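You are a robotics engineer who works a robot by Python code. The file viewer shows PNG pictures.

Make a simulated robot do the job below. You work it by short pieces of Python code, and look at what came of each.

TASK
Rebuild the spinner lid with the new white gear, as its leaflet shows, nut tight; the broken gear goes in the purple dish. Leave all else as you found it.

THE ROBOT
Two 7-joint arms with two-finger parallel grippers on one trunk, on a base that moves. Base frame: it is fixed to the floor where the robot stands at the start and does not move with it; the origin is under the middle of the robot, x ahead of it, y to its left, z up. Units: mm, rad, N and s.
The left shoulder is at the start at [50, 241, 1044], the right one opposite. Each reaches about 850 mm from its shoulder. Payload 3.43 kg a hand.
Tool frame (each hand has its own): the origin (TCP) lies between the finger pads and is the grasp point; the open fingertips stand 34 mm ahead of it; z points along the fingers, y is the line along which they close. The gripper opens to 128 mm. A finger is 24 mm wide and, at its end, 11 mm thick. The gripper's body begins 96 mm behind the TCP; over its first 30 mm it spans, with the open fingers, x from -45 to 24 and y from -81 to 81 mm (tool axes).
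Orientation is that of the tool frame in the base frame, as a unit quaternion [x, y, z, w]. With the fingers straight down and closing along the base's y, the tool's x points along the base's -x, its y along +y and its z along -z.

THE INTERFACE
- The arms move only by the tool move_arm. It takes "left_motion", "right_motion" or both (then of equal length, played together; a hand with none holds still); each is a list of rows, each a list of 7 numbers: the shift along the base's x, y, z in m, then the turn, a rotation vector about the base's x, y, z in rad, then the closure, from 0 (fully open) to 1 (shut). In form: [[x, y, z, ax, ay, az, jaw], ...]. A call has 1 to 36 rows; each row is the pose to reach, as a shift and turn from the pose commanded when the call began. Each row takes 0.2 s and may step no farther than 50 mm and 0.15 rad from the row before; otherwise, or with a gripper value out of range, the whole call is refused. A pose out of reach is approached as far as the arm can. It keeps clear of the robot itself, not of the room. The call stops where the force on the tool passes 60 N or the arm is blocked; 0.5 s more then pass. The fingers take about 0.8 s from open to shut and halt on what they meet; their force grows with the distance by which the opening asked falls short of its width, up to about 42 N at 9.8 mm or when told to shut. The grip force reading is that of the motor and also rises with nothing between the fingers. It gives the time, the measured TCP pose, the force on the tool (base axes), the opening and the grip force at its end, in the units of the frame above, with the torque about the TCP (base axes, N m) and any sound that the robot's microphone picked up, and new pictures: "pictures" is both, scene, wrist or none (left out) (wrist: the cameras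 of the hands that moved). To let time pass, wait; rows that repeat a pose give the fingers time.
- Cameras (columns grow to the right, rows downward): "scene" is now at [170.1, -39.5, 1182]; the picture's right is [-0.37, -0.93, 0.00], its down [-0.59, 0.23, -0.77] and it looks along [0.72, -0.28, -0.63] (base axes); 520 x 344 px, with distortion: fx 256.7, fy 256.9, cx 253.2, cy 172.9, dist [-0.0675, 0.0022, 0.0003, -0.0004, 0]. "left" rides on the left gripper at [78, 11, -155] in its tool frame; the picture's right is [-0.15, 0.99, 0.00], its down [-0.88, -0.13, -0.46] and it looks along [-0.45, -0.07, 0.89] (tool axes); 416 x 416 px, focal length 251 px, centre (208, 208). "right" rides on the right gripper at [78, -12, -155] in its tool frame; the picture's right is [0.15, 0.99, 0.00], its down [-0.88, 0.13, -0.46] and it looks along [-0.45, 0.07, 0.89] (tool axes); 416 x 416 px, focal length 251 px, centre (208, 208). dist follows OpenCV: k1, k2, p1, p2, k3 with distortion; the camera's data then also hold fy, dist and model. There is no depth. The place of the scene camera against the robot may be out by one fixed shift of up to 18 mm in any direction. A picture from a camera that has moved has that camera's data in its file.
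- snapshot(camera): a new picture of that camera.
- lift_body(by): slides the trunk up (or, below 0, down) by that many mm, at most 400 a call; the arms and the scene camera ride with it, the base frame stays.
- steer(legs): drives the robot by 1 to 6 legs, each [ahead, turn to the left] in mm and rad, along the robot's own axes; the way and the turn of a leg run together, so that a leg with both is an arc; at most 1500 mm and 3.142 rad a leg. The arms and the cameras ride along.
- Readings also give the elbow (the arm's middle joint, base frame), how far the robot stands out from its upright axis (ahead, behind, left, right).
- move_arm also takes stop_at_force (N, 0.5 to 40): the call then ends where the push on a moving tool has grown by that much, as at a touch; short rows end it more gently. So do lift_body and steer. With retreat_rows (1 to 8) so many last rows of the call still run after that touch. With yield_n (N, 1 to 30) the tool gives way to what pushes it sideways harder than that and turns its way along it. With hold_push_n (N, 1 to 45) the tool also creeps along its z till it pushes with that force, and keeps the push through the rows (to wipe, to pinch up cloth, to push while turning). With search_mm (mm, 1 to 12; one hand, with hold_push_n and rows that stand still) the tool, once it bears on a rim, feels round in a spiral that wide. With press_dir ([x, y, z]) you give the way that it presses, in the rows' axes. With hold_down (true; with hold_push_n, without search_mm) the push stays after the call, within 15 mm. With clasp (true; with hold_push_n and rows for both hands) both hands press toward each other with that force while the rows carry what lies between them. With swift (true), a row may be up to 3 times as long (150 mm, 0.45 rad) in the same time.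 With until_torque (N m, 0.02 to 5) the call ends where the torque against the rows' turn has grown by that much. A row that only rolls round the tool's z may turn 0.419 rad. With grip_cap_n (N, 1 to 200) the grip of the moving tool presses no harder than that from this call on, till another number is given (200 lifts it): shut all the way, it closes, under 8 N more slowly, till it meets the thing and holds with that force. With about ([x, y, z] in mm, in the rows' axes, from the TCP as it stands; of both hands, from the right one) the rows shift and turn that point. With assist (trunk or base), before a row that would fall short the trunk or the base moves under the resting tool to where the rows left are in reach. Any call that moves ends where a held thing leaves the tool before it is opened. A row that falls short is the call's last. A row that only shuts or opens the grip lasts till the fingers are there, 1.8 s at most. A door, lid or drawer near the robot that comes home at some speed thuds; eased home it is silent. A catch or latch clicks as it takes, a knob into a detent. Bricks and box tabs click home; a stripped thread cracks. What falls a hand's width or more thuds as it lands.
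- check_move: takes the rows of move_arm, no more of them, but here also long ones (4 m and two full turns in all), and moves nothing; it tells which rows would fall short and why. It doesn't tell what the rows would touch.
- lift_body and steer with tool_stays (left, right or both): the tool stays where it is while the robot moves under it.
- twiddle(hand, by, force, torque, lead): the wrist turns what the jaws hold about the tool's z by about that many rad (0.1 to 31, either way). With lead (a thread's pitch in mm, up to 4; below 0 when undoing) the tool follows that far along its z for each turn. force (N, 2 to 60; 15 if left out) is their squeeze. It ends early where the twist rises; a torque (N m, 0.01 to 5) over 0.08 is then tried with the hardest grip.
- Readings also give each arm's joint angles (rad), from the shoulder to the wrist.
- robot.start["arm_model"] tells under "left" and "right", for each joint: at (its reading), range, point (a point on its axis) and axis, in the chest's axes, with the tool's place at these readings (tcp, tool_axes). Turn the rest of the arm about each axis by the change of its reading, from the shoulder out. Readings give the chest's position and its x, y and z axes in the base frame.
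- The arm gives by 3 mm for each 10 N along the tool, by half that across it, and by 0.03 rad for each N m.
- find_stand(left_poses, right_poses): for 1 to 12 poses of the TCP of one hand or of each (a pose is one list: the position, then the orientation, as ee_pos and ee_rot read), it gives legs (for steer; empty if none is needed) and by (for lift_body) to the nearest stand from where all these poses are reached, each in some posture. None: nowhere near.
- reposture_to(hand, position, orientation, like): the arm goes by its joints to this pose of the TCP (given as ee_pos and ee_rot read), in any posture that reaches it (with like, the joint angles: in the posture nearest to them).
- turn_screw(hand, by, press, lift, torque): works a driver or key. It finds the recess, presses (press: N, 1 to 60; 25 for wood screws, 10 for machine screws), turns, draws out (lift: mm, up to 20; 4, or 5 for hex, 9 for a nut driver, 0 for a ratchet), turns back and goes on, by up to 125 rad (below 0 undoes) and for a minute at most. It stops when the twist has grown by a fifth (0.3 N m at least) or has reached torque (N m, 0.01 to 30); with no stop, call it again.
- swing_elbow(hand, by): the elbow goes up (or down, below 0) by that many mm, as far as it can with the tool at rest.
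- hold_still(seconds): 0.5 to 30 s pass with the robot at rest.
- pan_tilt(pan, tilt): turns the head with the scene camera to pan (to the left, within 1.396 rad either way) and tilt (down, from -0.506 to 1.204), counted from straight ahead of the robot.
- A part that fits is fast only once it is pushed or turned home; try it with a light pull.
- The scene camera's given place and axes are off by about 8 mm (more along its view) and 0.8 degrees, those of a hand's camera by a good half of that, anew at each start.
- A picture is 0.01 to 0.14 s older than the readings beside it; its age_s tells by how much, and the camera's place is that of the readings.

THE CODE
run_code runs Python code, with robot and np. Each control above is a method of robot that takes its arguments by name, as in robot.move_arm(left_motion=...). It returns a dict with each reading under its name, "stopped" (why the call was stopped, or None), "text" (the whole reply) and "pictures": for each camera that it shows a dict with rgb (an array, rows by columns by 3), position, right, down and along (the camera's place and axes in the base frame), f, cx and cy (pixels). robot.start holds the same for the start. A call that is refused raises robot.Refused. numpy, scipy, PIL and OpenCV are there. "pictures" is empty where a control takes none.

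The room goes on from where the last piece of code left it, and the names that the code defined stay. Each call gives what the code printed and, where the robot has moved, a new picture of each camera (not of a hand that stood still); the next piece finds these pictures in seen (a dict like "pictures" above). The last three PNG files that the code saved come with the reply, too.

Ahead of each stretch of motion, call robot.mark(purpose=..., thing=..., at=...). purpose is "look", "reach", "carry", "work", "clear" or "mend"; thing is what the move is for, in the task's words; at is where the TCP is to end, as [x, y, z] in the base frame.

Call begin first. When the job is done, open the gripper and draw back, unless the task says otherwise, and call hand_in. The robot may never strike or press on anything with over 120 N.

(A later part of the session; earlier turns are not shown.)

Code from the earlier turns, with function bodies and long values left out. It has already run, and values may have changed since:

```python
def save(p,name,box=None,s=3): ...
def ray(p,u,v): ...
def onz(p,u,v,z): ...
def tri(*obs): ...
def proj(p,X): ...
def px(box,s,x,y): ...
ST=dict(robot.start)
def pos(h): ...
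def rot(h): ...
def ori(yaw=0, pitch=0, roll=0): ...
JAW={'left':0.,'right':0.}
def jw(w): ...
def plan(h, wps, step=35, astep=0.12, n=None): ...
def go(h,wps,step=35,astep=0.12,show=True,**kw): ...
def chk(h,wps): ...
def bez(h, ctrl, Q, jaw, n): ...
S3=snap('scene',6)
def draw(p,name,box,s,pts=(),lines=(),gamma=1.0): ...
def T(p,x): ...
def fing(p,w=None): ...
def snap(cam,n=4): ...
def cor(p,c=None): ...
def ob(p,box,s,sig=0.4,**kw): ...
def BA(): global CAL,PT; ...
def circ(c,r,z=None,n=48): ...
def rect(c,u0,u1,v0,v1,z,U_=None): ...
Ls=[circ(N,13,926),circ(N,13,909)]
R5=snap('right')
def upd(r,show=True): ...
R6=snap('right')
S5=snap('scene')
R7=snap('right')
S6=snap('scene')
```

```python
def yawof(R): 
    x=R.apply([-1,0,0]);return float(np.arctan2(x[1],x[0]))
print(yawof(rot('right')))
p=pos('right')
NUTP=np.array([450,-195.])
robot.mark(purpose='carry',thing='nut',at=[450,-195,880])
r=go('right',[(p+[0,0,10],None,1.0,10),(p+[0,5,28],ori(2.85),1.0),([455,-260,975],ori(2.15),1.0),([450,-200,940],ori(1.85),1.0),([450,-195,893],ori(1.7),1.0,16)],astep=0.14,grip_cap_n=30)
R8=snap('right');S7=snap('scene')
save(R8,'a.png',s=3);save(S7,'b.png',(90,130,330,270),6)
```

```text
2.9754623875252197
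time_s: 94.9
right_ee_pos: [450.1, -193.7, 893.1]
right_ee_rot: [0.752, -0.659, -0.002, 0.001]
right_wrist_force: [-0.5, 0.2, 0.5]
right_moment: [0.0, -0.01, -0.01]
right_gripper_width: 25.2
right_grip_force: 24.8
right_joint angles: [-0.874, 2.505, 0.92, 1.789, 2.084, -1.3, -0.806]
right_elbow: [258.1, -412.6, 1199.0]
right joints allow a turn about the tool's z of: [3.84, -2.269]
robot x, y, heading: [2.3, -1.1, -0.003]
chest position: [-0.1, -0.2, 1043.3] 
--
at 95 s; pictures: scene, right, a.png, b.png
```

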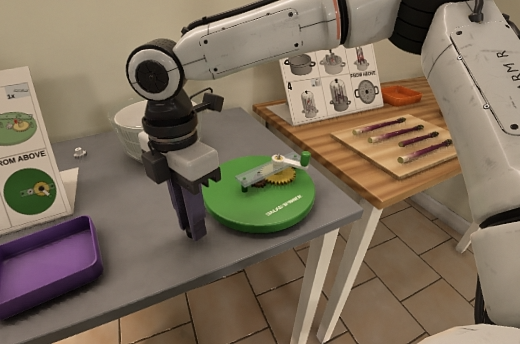

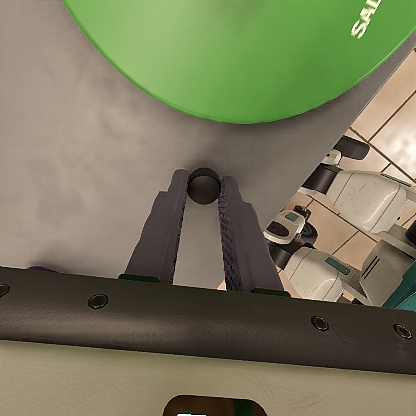

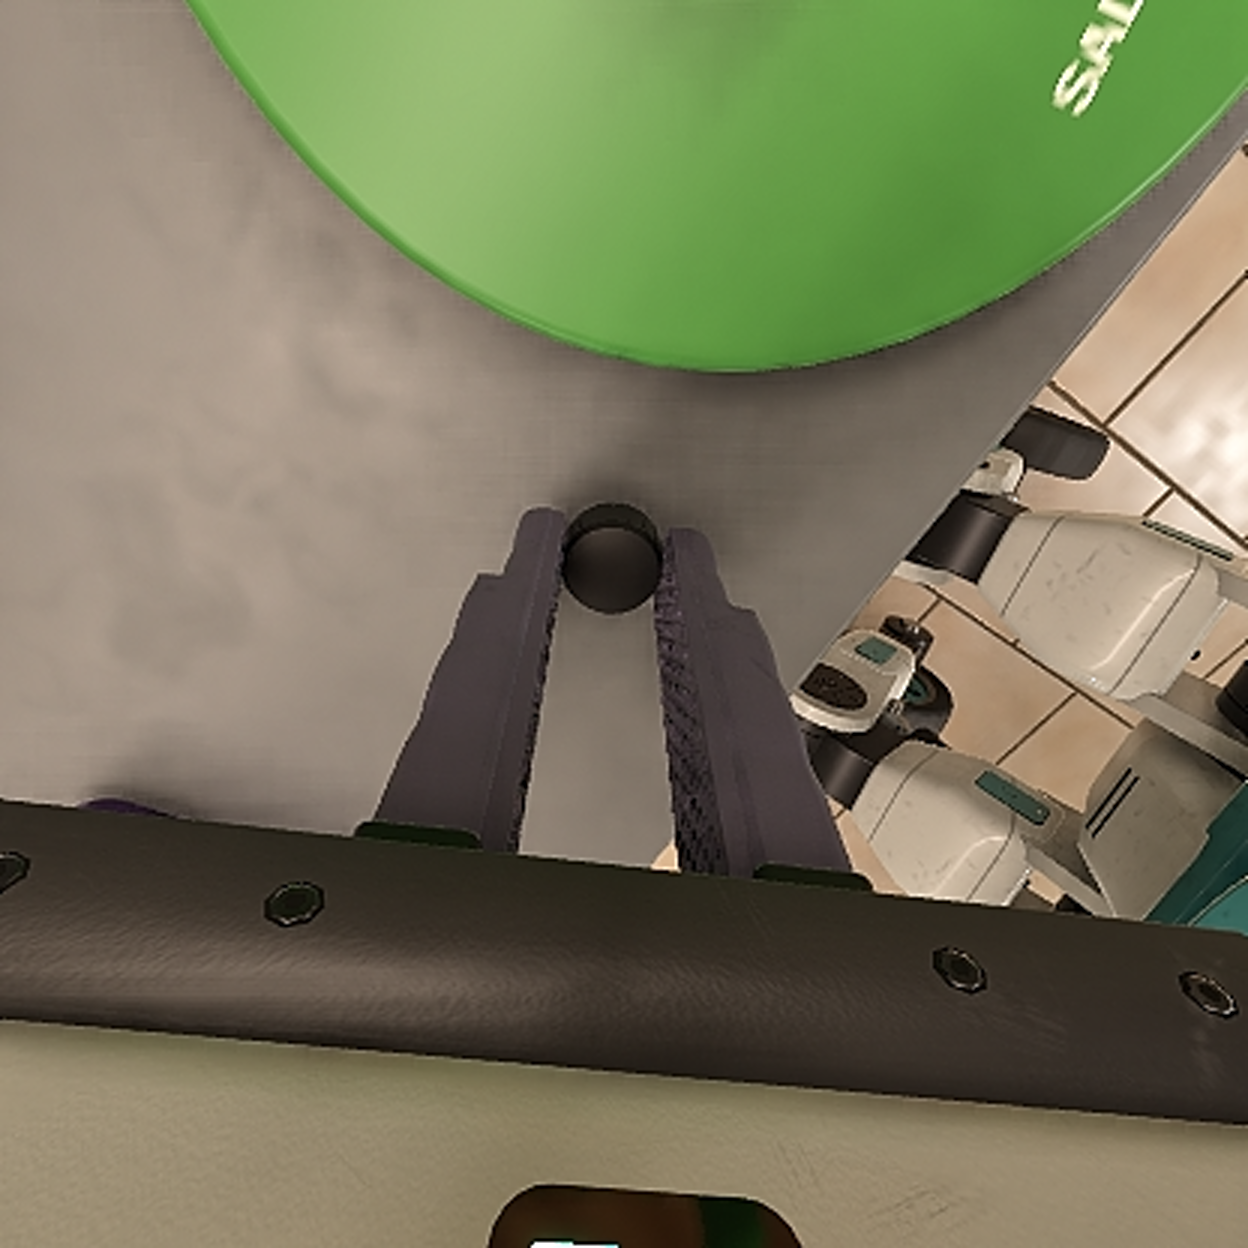

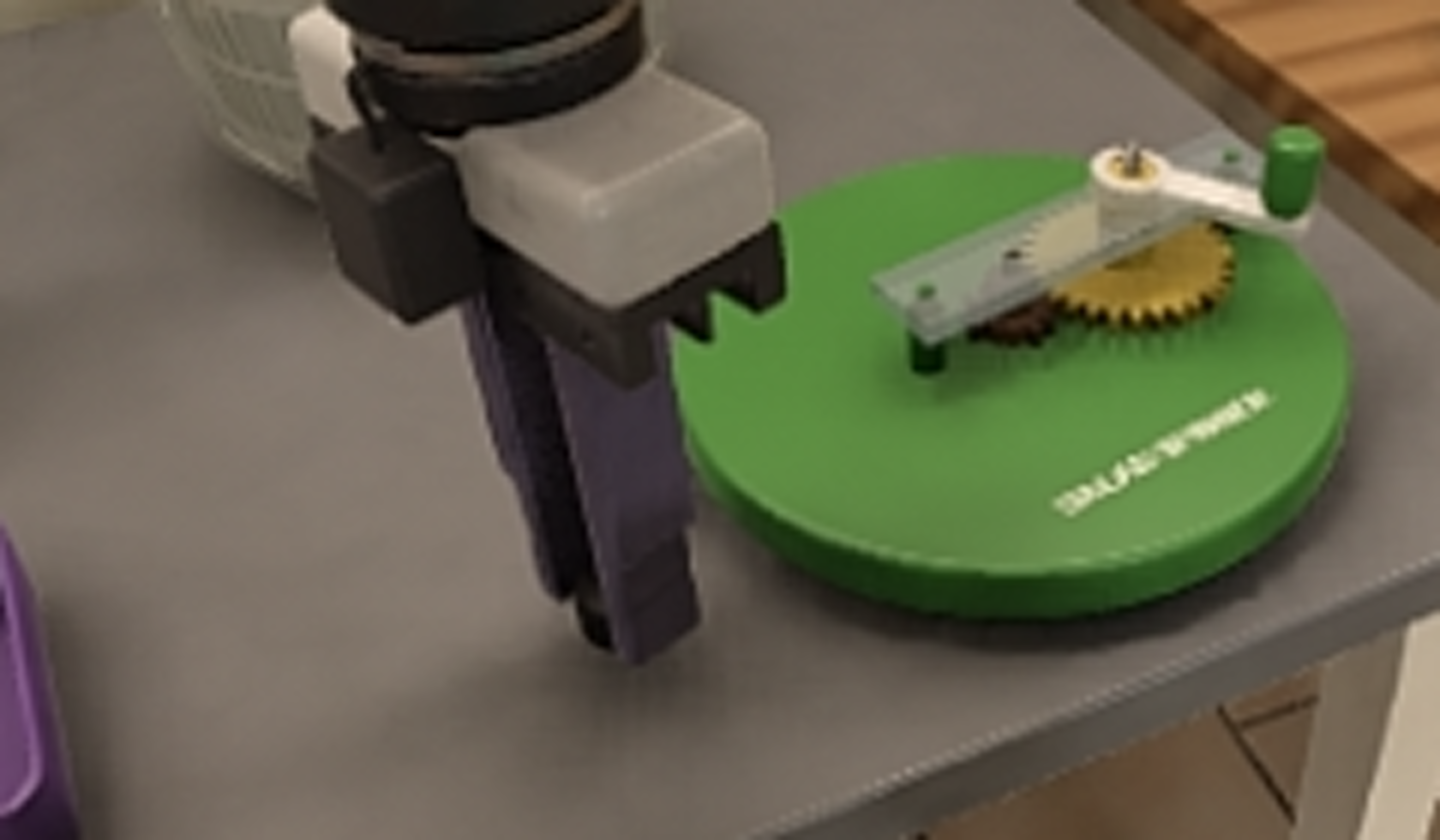

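```python
def down(d,step=1.5,f=3,h='right',dxy=(0,0),**kw):
    n=int(np.ceil(d/step))
    return upd(robot.move_arm(**{h+'_motion':[[dxy[0]/1000,dxy[1]/1000,-d*i/n/1000,0,0,0,JAW[h]] for i in range(1,n+1)]},stop_at_force=f,**kw))
r=down(24,1.8)
for n,uv,z in (('stud',(1134,150),915),('knob',(1295,140),936),('pinL',(926,291),897.5),('axle',(1015,254),897),('pinR',(1232,158),897.5)):
    print(n,onz(cor(S7),*px((90,130),6,*uv),z))
for n,uv,z in (('axle',(209,608),897),('pinR',(908,638),897.5)):
    print(n,onz(cor(R7),*px((110,70),6,*uv),z))
```

```text
time_s: 97.3
right_ee_pos: [450.0, -195.0, 881.6]
right_ee_rot: [0.752, -0.659, -0.002, 0.001]
right_wrist_force: [0.8, 0.2, 0.6]
right_moment: [-0.02, 0.01, -0.02]
right_gripper_width: 25.2
right_grip_force: 25.0
right_joint angles: [-0.894, 2.506, 0.908, 1.799, 2.065, -1.271, -0.798]
right_elbow: [258.8, -413.1, 1193.1]
right joints allow a turn about the tool's z of: [3.84, -2.269]
robot x, y, heading: [2.3, -1.1, -0.003]
chest position: [-0.1, -0.2, 1043.3]
stopped in row 9 (right hand): the force on the tool changed by as much as was asked; the commanded pose now lies on the row's line, as far along as the tool got 
--
stud [ 470.23 -421.5   915.  ]
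knob [ 415.39 -440.47  936.  ]
pinL [ 471.12 -327.12  897.5 ]
axle [ 468.63 -363.92  897.  ]
pinR [ 462.5  -466.84  897.5 ]
axle [ 470.9  -362.92  897.  ]
pinR [ 464.79 -467.63  897.5 ]
at 97 s; pictures: scene, right
```

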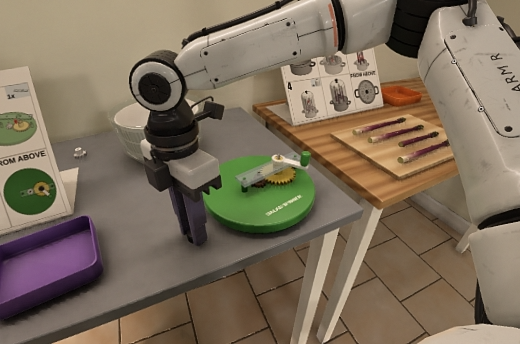

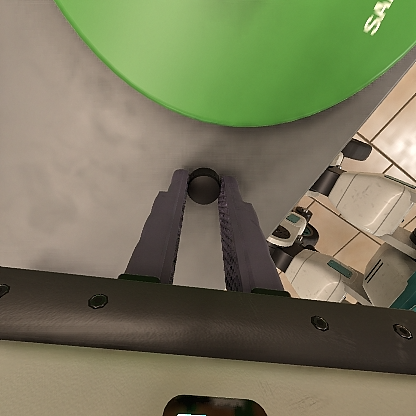

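```python
NUT_TCP=pos('right');R9=snap('right')
robot.mark(purpose='clear',thing='nut',at=[450,-195,915])
r=go('right',[(None,None,jw(44))],show=False,grip_cap_n=200)
R9b=snap('right')
robot.mark(purpose='reach',thing='crank',at=[466.5,-415.8,960])
r=go('right',[([450,-195,905],None,None),([451,-215,955],ori(1.45),None),([457,-290,978],ori(1.05),None),([465,-400,975],ori(0.52),None),([466.5,-415.8,960],ori(0.46),None,14)],astep=0.14)
R10=snap('right');S8=snap('scene')
N=np.array([466.5,-415.8,908])
Ls=[circ(N,12.5,908),circ(N,12.5,898),circ(N,3,916)]
draw(cor(R10),'a.png',(130,70,310,240),8,lines=Ls);draw(cor(S8),'b.png',(225,125,325,205),12,lines=Ls);save(R9b,'c.png',(130,120,290,240),5)
```

```text
time_s: 100.9
right_ee_pos: [465.4, -416.8, 958.9]
right_ee_rot: [-0.226, 0.974, -0.002, 0.0]
right_wrist_force: [-1.2, 0.6, -0.2]
right_moment: [-0.02, 0.01, 0.0]
right_gripper_width: 43.9
right_grip_force: 0.1
right_joint angles: [-0.592, 2.217, 0.604, 1.489, 2.098, -1.527, -0.178]
right_elbow: [173.9, -483.3, 1198.1]
right joints allow a turn about the tool's z of: [3.316, -2.793]
robot x, y, heading: [2.3, -1.1, -0.003]
chest position: [-0.2, -0.3, 1043.3] 
--
at 101 s; pictures: scene, right, a.png, b.png, c.png
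```

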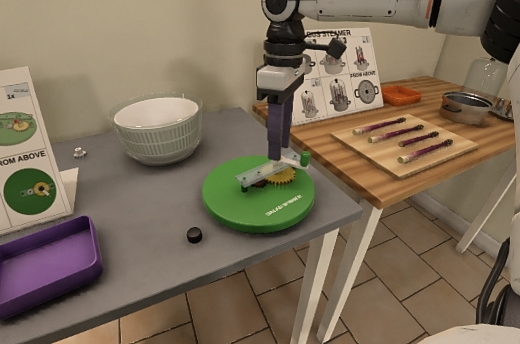

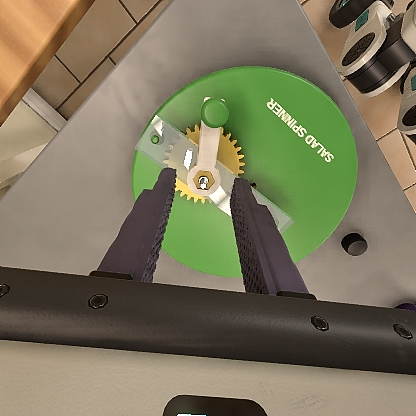

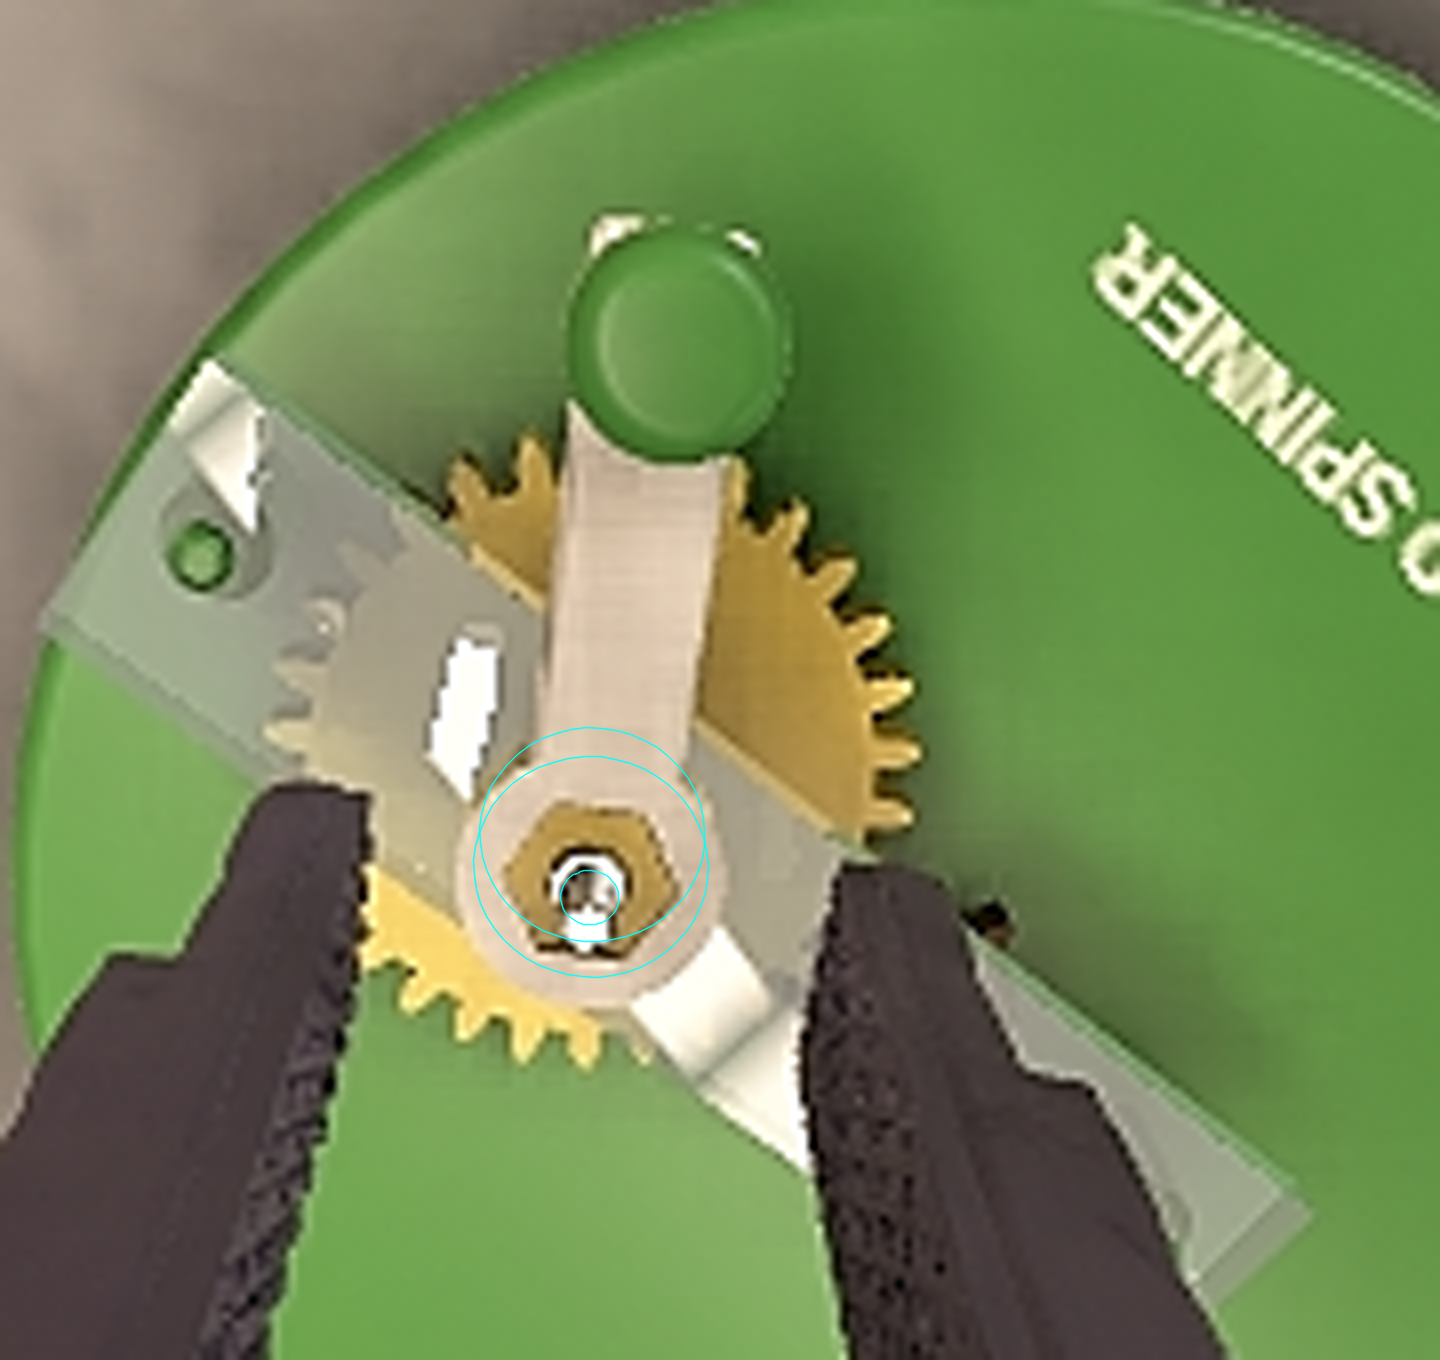

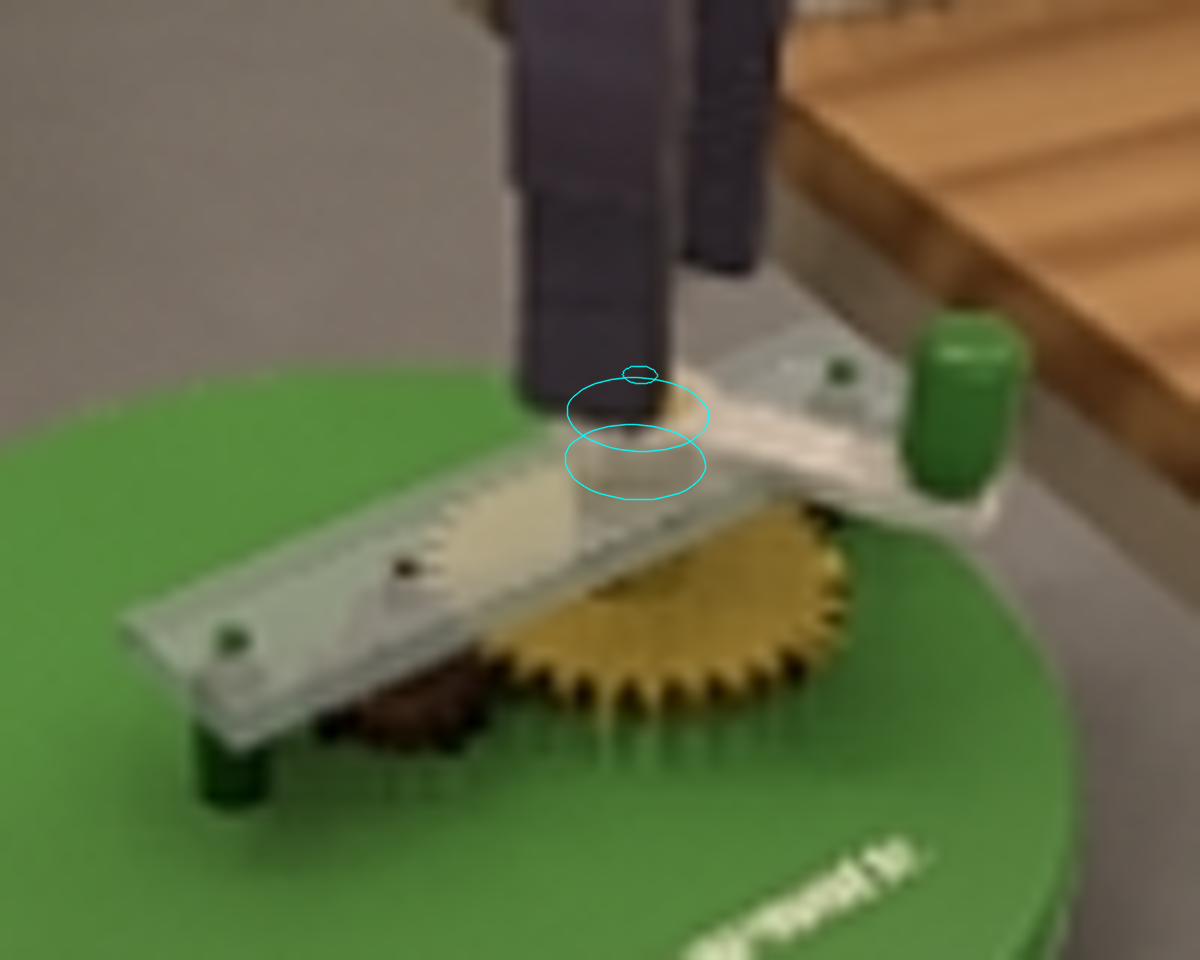

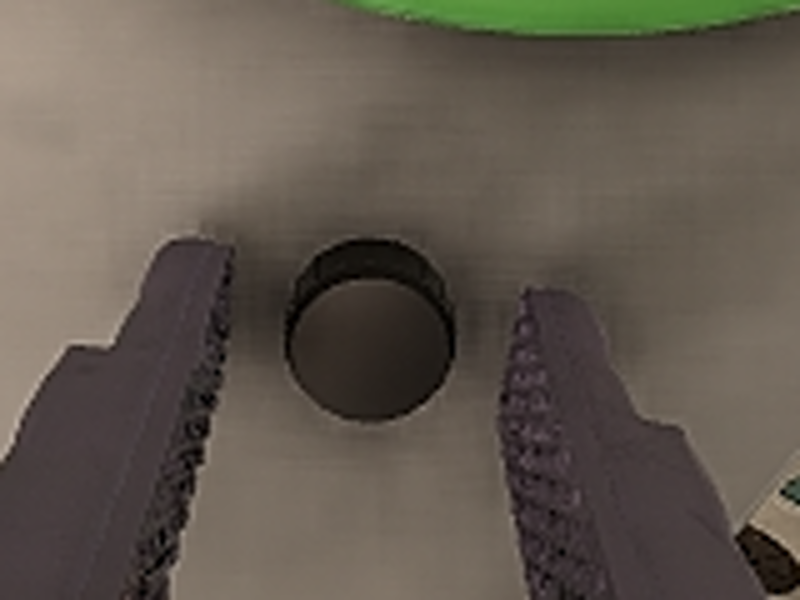

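```python
ob(R10,(130,70),8,pinR2=(199,557),knob2=(678,352),hub2=(591,881),br2=(40,626))
ob(R7,(110,70),6,axle2=(209,608),pinR2=(908,638),br2=(995,530))
ob(S8,(225,125),12,pinR2=(841,372),axle2=(403,567),pinL2=(232,638),knob2=(972,338),bc2=(118,627))
ob(S7,(90,130),6,hub2=(1130,166))
save(R7,'a.png',(80,130,290,220),7)
BA()
print(np.arctan2(*(PT['hub2']-PT['knob2'])[1::-1]))
```

```text
code10:37: RuntimeWarning: invalid value encountered in sqrt
  CAL=o.x[:17];PT=dict(zip(names,o.x[17:].reshape(-1,3)));sd=np.sqrt(np.diag(np.linalg.inv(o.jac.T@o.jac)))
cal [  2.34  -0.59   4.06 -10.24   6.58  -2.86   3.53   1.58  -4.8   -2.81
   0.7    7.7   -3.57  -4.57   0.16   1.41  -0.19] 
rms 0.8041886532000162
axle [ 478.14 -366.34  896.95] [0.64 0.41 1.56]
axle2 [ 470.7  -362.75  896.74] [0.51 0.49 1.49]
bc [ 505.79 -325.19  897.51] [0.91 0.62 1.65]
bc2 [ 102.19  -45.85 1230.44] [nan nan nan]
br2 [ 481.06 -477.62  897.35] [0.39 0.82 1.67]
hub2 [ 466.49 -415.99  912.03] [0.57 0.42 1.59]
knob [ 411.23 -433.13  935.7 ] [0.47 0.3  1.44]
knob2 [ 416.53 -441.04  935.87] [0.44 0.38 1.53]
nut [ 464.15 -417.75  926.  ] [0.98 0.45 1.62]
pinL [ 486.97 -331.57  897.15] [0.71 0.53 1.63]
pinL2 [ 334.64 -221.88 1021.9 ] [nan nan nan]
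pinR [ 452.49 -467.45  897.3 ] [0.57 0.47 1.68]
pinR2 [ 464.75 -466.98  897.63] [0.3  0.46 1.38]
tc [ 296.92 -498.42  833.98] [1.69 2.05 3.12]
0.46464094714505055
at 101 s; pictures: a.png
```

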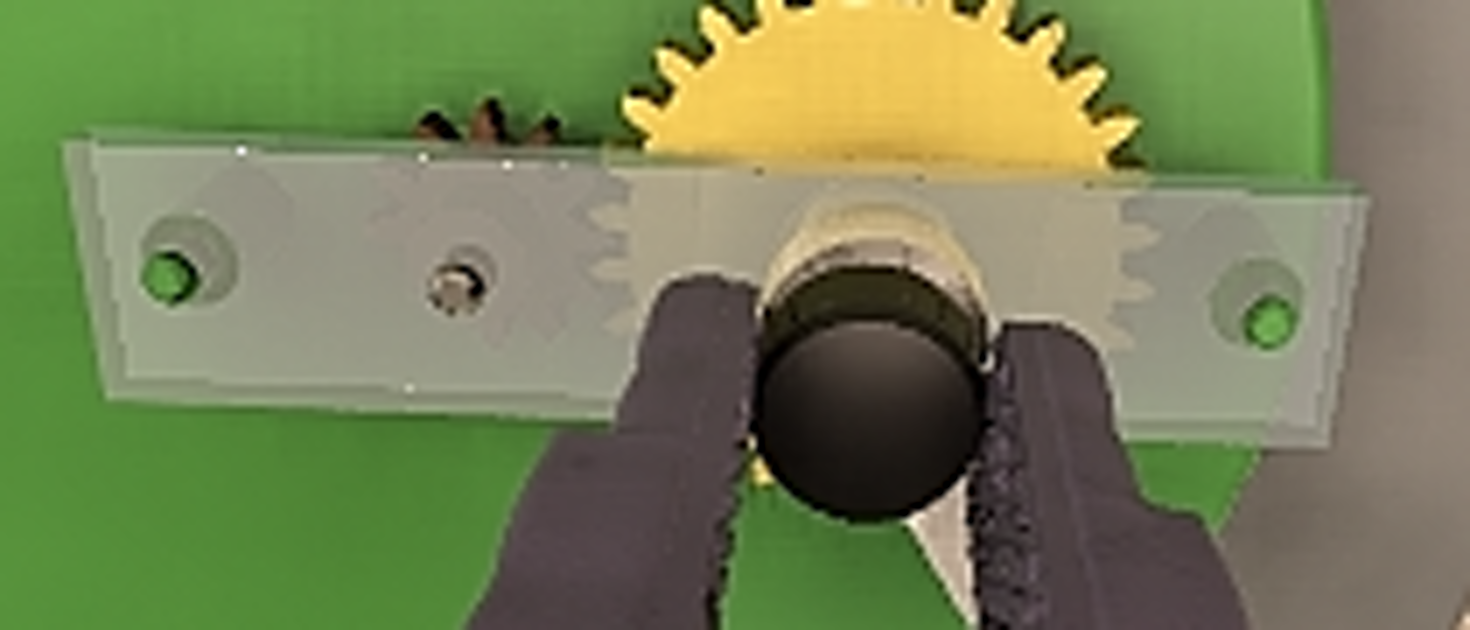

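```python
ob(R7,(80,130),7,pinL2=(166,278),bc2=(61,141))
BA()
robot.mark(purpose='reach',thing='crank',at=[467,-415.5,935])
r=go('right',[([467,-415.5,935],ori(0.465),jw(40))],step=9)
R11=snap('right');S9=snap('scene')
N=np.array([467,-415.5,911])
Ls=[circ(N,14,911),circ(N,14,899)]
draw(cor(R11),'a.png',(130,70,310,240),6,lines=Ls);draw(cor(S9),'b.png',(225,125,325,205),10,lines=Ls)
```

```text
cal [  2.26  -0.66   4.53 -10.76   6.99  -2.08   3.63   1.42  -4.98  -2.25
   0.92   8.41  -4.03  -3.28   0.18   1.2   -0.2 ] 
rms 0.8131607107871542
axle [ 478.48 -366.29  896.47] [0.58 0.41 1.53]
axle2 [ 470.59 -362.81  896.52] [0.49 0.47 1.48]
bc [ 506.27 -325.07  897.02] [0.78 0.61 1.61]
bc2 [ 490.02 -316.54  895.2 ] [0.5  0.68 1.54]
br2 [ 480.96 -477.41  897.6 ] [0.39 0.84 1.68]
hub2 [ 466.64 -415.86  911.77] [0.57 0.41 1.61]
knob [ 411.44 -433.09  935.37] [0.44 0.3  1.42]
knob2 [ 416.68 -440.89  935.64] [0.43 0.36 1.53]
nut [ 464.38 -417.71  925.69] [0.97 0.46 1.62]
pinL [ 487.41 -331.46  896.56] [0.61 0.53 1.57]
pinL2 [ 472.93 -326.82  897.35] [0.52 0.62 1.5 ]
pinR [ 452.68 -467.39  896.96] [0.55 0.46 1.67]
pinR2 [ 464.7  -466.8   897.78] [0.3  0.45 1.39]
tc [ 296.73 -498.17  833.59] [1.75 2.03 3.13]
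time_s: 101.8
right_ee_pos: [468.2, -415.0, 935.4]
right_ee_rot: [-0.23, 0.973, -0.002, -0.001]
right_wrist_force: [0.0, -0.2, 0.1]
right_moment: [0.02, 0.01, -0.01]
right_gripper_width: 39.9
right_grip_force: 0.0
right_joint angles: [-0.627, 2.204, 0.592, 1.52, 2.077, -1.475, -0.169]
right_elbow: [175.8, -483.2, 1192.7]
right joints allow a turn about the tool's z of: [3.316, -2.793]
robot x, y, heading: [2.3, -1.1, -0.003]
chest position: [-0.1, -0.2, 1043.3] 
--
at 102 s; pictures: scene, right, a.png, b.png
```

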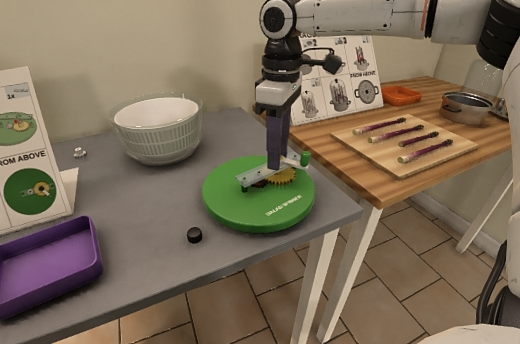

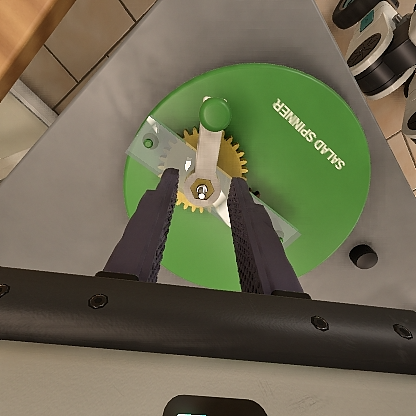

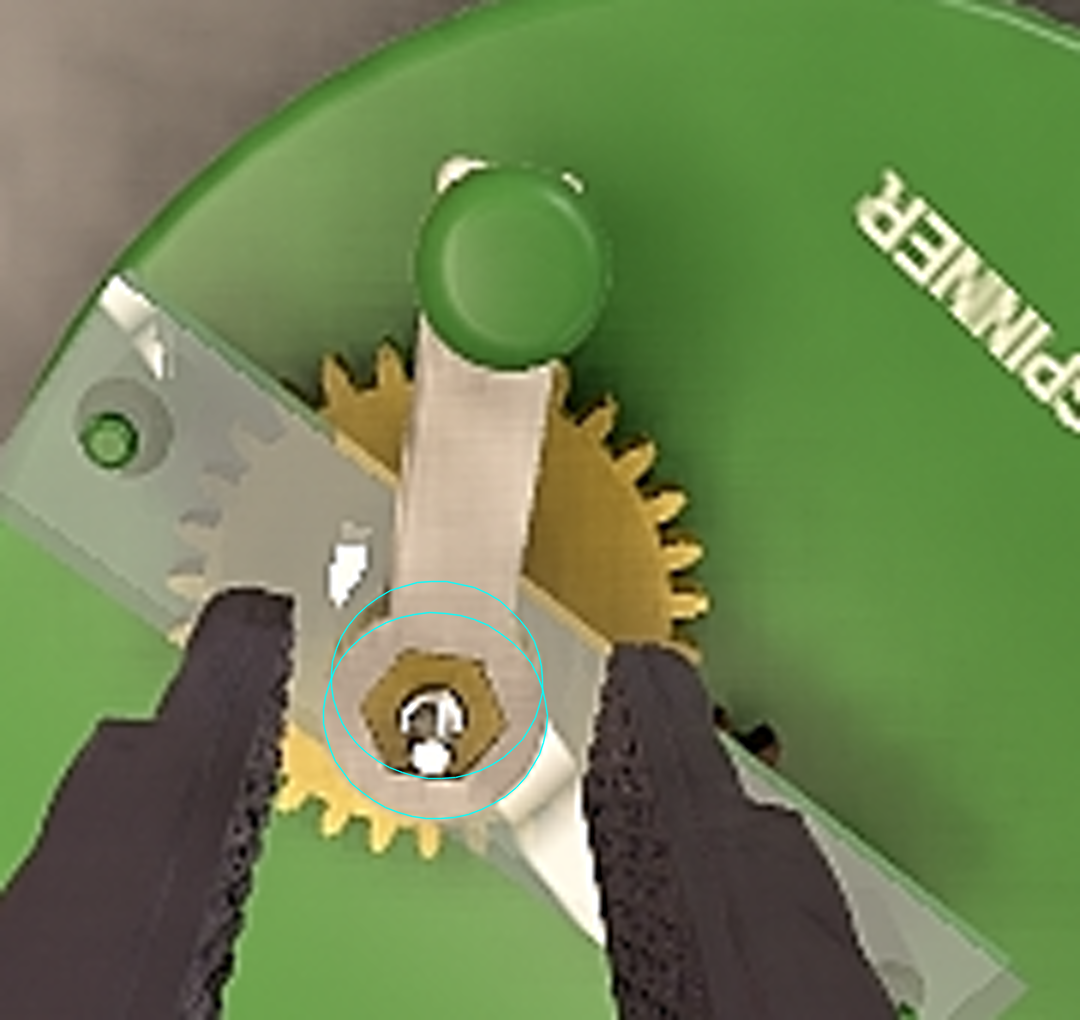

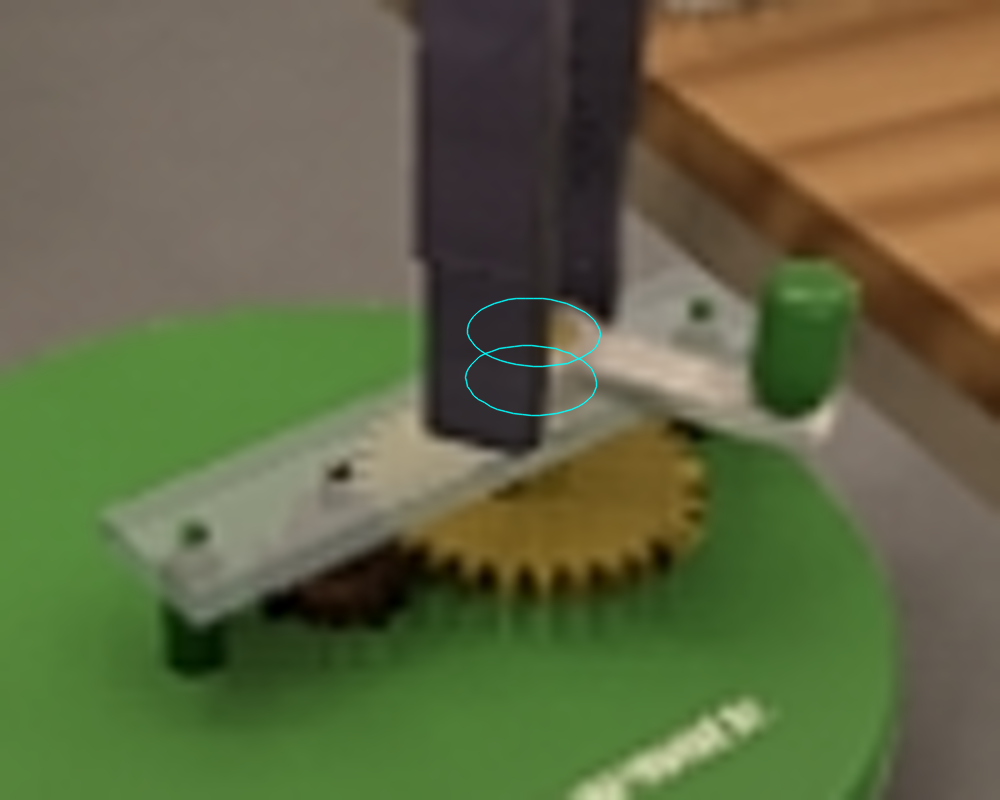

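```python
robot.mark(purpose='carry',thing='crank',at=[467,-415.5,968])
r=upd(robot.move_arm(right_motion=[[-0.0008,-0.0004,0,0,0,0,jw(36)],[-0.0008,-0.0004,0,0,0,0,1.0]]));JAW['right']=1
R12=snap('right');CR_GRIP=(pos('right'),rot('right'))
r=upd(robot.move_arm(right_motion=[[0,0,z/1000,0,0,0,1.0] for z in (2,5,9,14,20,27,33)],stop_at_force=8))
R13=snap('right');S10=snap('scene')
draw(cor(R13),'a.png',(110,60,310,240),6);draw(cor(S10),'b.png',(225,115,325,205),10)
B=np.array([758,-272,0]);Ut=np.array([np.sin(.245),np.cos(.245),0]);D=np.array([535,32,0])
draw(cor(S3),'c.png',(0,80,260,330),4,lines=[circ(B,120,960),circ(B,65,839),rect(D,-80,80,-60,60,880,Ut),rect(D,-80,80,-60,60,839,Ut)])
```

```text
time_s: 103.0
right_ee_pos: [468.1, -415.3, 935.4]
right_ee_rot: [-0.231, 0.973, 0.0, 0.001]
right_wrist_force: [0.0, -1.1, -0.6]
right_moment: [0.01, -0.03, -0.02]
right_gripper_width: 28.5
right_grip_force: 42.1
right_joint angles: [-0.623, 2.201, 0.592, 1.522, 2.077, -1.473, -0.171]
right_elbow: [173.4, -483.8, 1190.2]
right joints allow a turn about the tool's z of: [3.316, -2.793]
robot x, y, heading: [2.3, -1.1, -0.003]
chest position: [-0.1, -0.3, 1043.3] 
--
time_s: 105.0
right_ee_pos: [467.9, -414.1, 966.8]
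right_ee_rot: [-0.231, 0.973, 0.0, 0.001]
right_wrist_force: [0.6, 0.4, -0.6]
right_moment: [-0.03, 0.01, 0.02]
right_gripper_width: 28.5
right_grip_force: 41.5
right_joint angles: [-0.586, 2.231, 0.613, 1.47, 2.11, -1.546, -0.192]
right_elbow: [174.0, -480.0, 1200.4]
right joints allow a turn about the tool's z of: [3.316, -2.793]
robot x, y, heading: [2.3, -1.1, -0.003]
chest position: [-0.1, -0.2, 1043.3] 
--
at 105 s; pictures: scene, right, a.png, b.png, c.png
```

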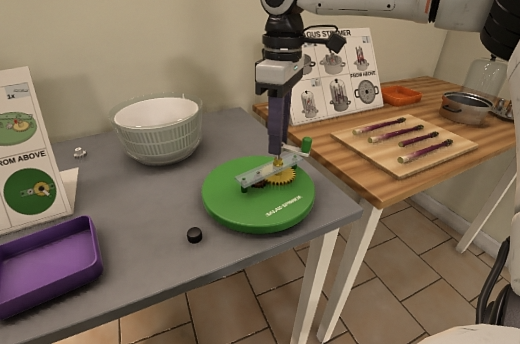

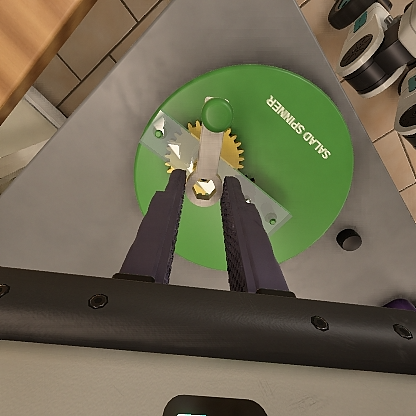

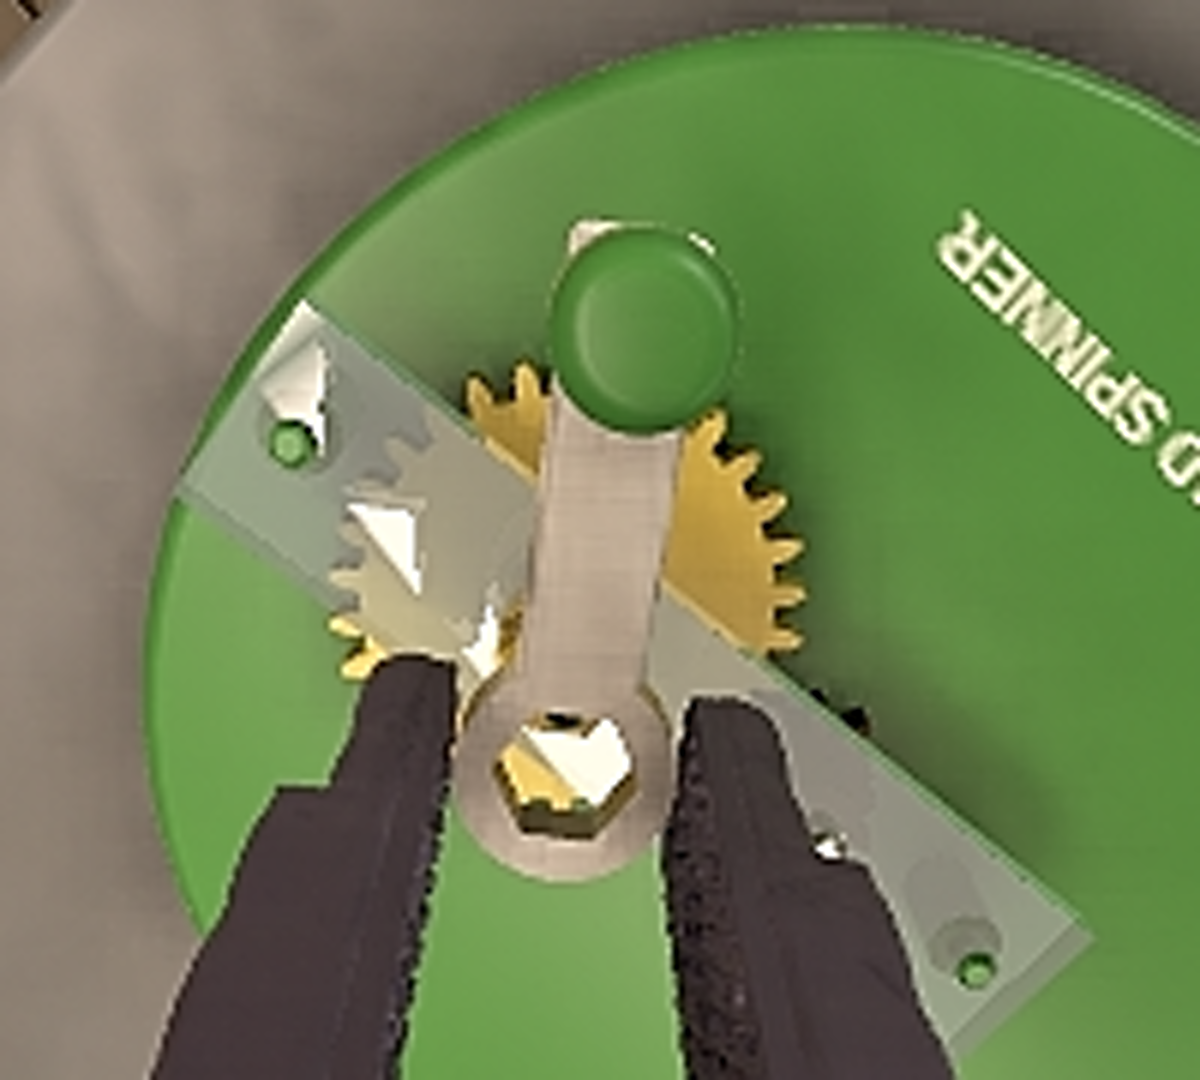

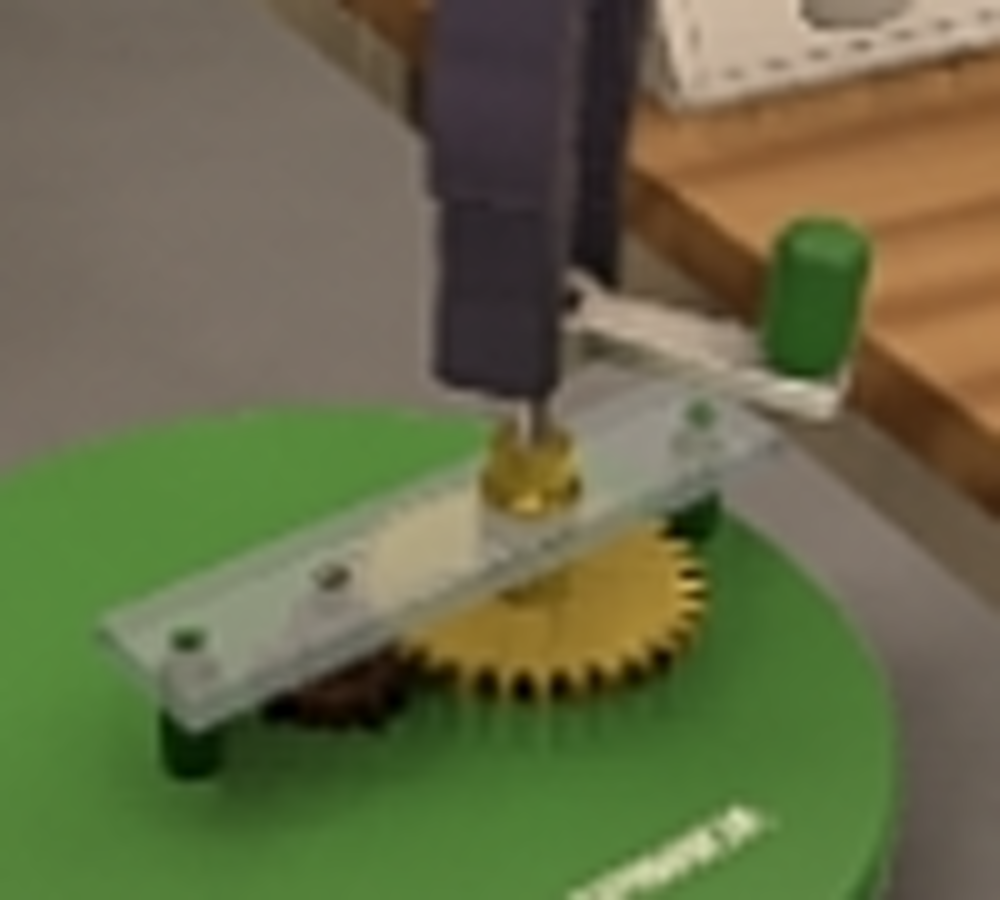

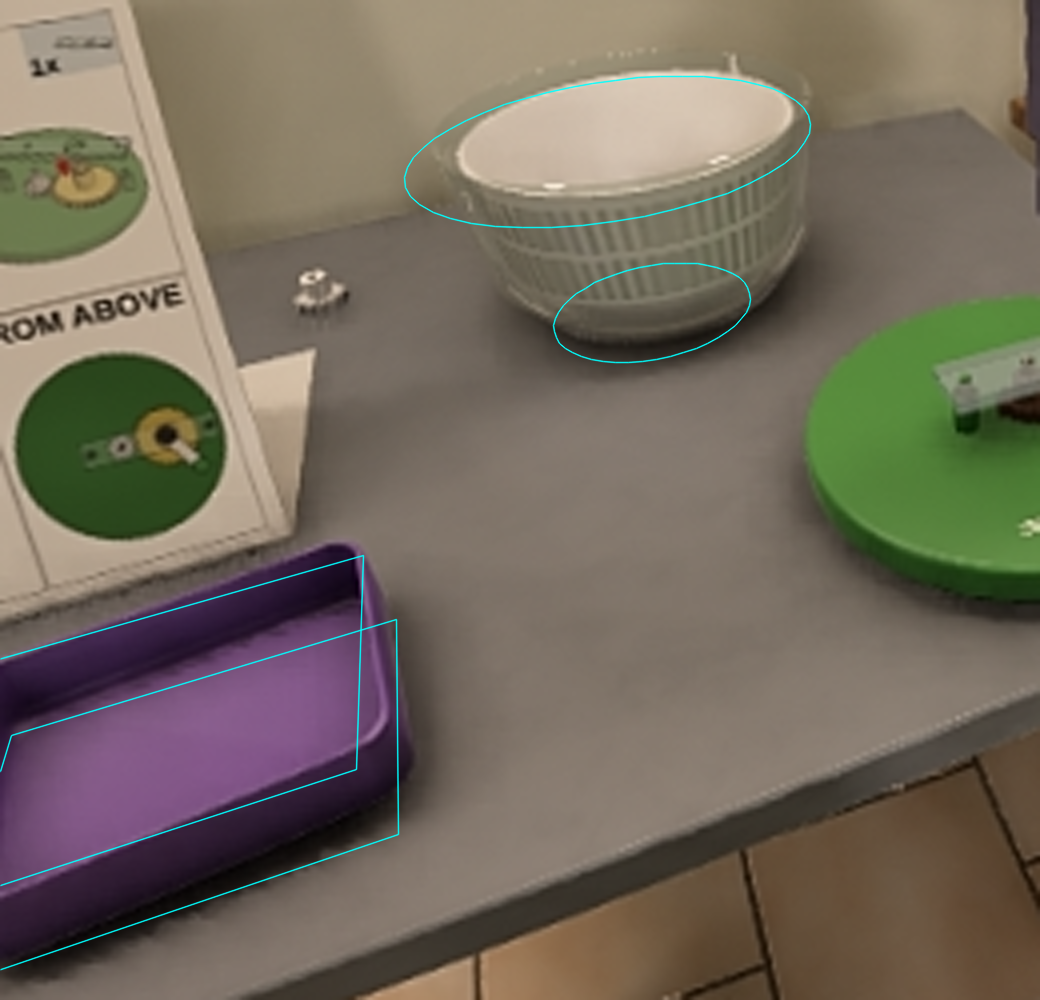

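```python
robot.mark(purpose='carry',thing='crank',at=[565,-200,877])
r=upd(robot.move_arm(right_motion=bez('right',[[520,-300,972],[565,-200,960],[565,-200,885]],ori(0.3),1.0,11)),False)
r=down(14,1.5)
R14=snap('right');S11=snap('scene')
draw(cor(R14),'a.png',(110,60,310,240),5);draw(cor(S11),'b.png',(110,150,230,260),8)
```

```text
time_s: 109.4
right_ee_pos: [550.1, -232.1, 925.7]
right_ee_rot: [-0.173, 0.985, 0.002, 0.001]
right_wrist_force: [-0.1, 0.6, -0.3]
right_moment: [0.02, 0.0, 0.03]
right_gripper_width: 28.5
right_grip_force: 42.0
right_joint angles: [-1.154, 2.555, 1.255, 1.278, 1.923, -1.595, 0.295]
right_elbow: [299.4, -397.8, 1146.1]
right joints allow a turn about the tool's z of: [2.618, -3.316]
robot x, y, heading: [2.3, -1.1, -0.003]
chest position: [-0.4, 0.5, 1043.4] 
--
at 109 s; pictures: scene, right, a.png, b.png
```

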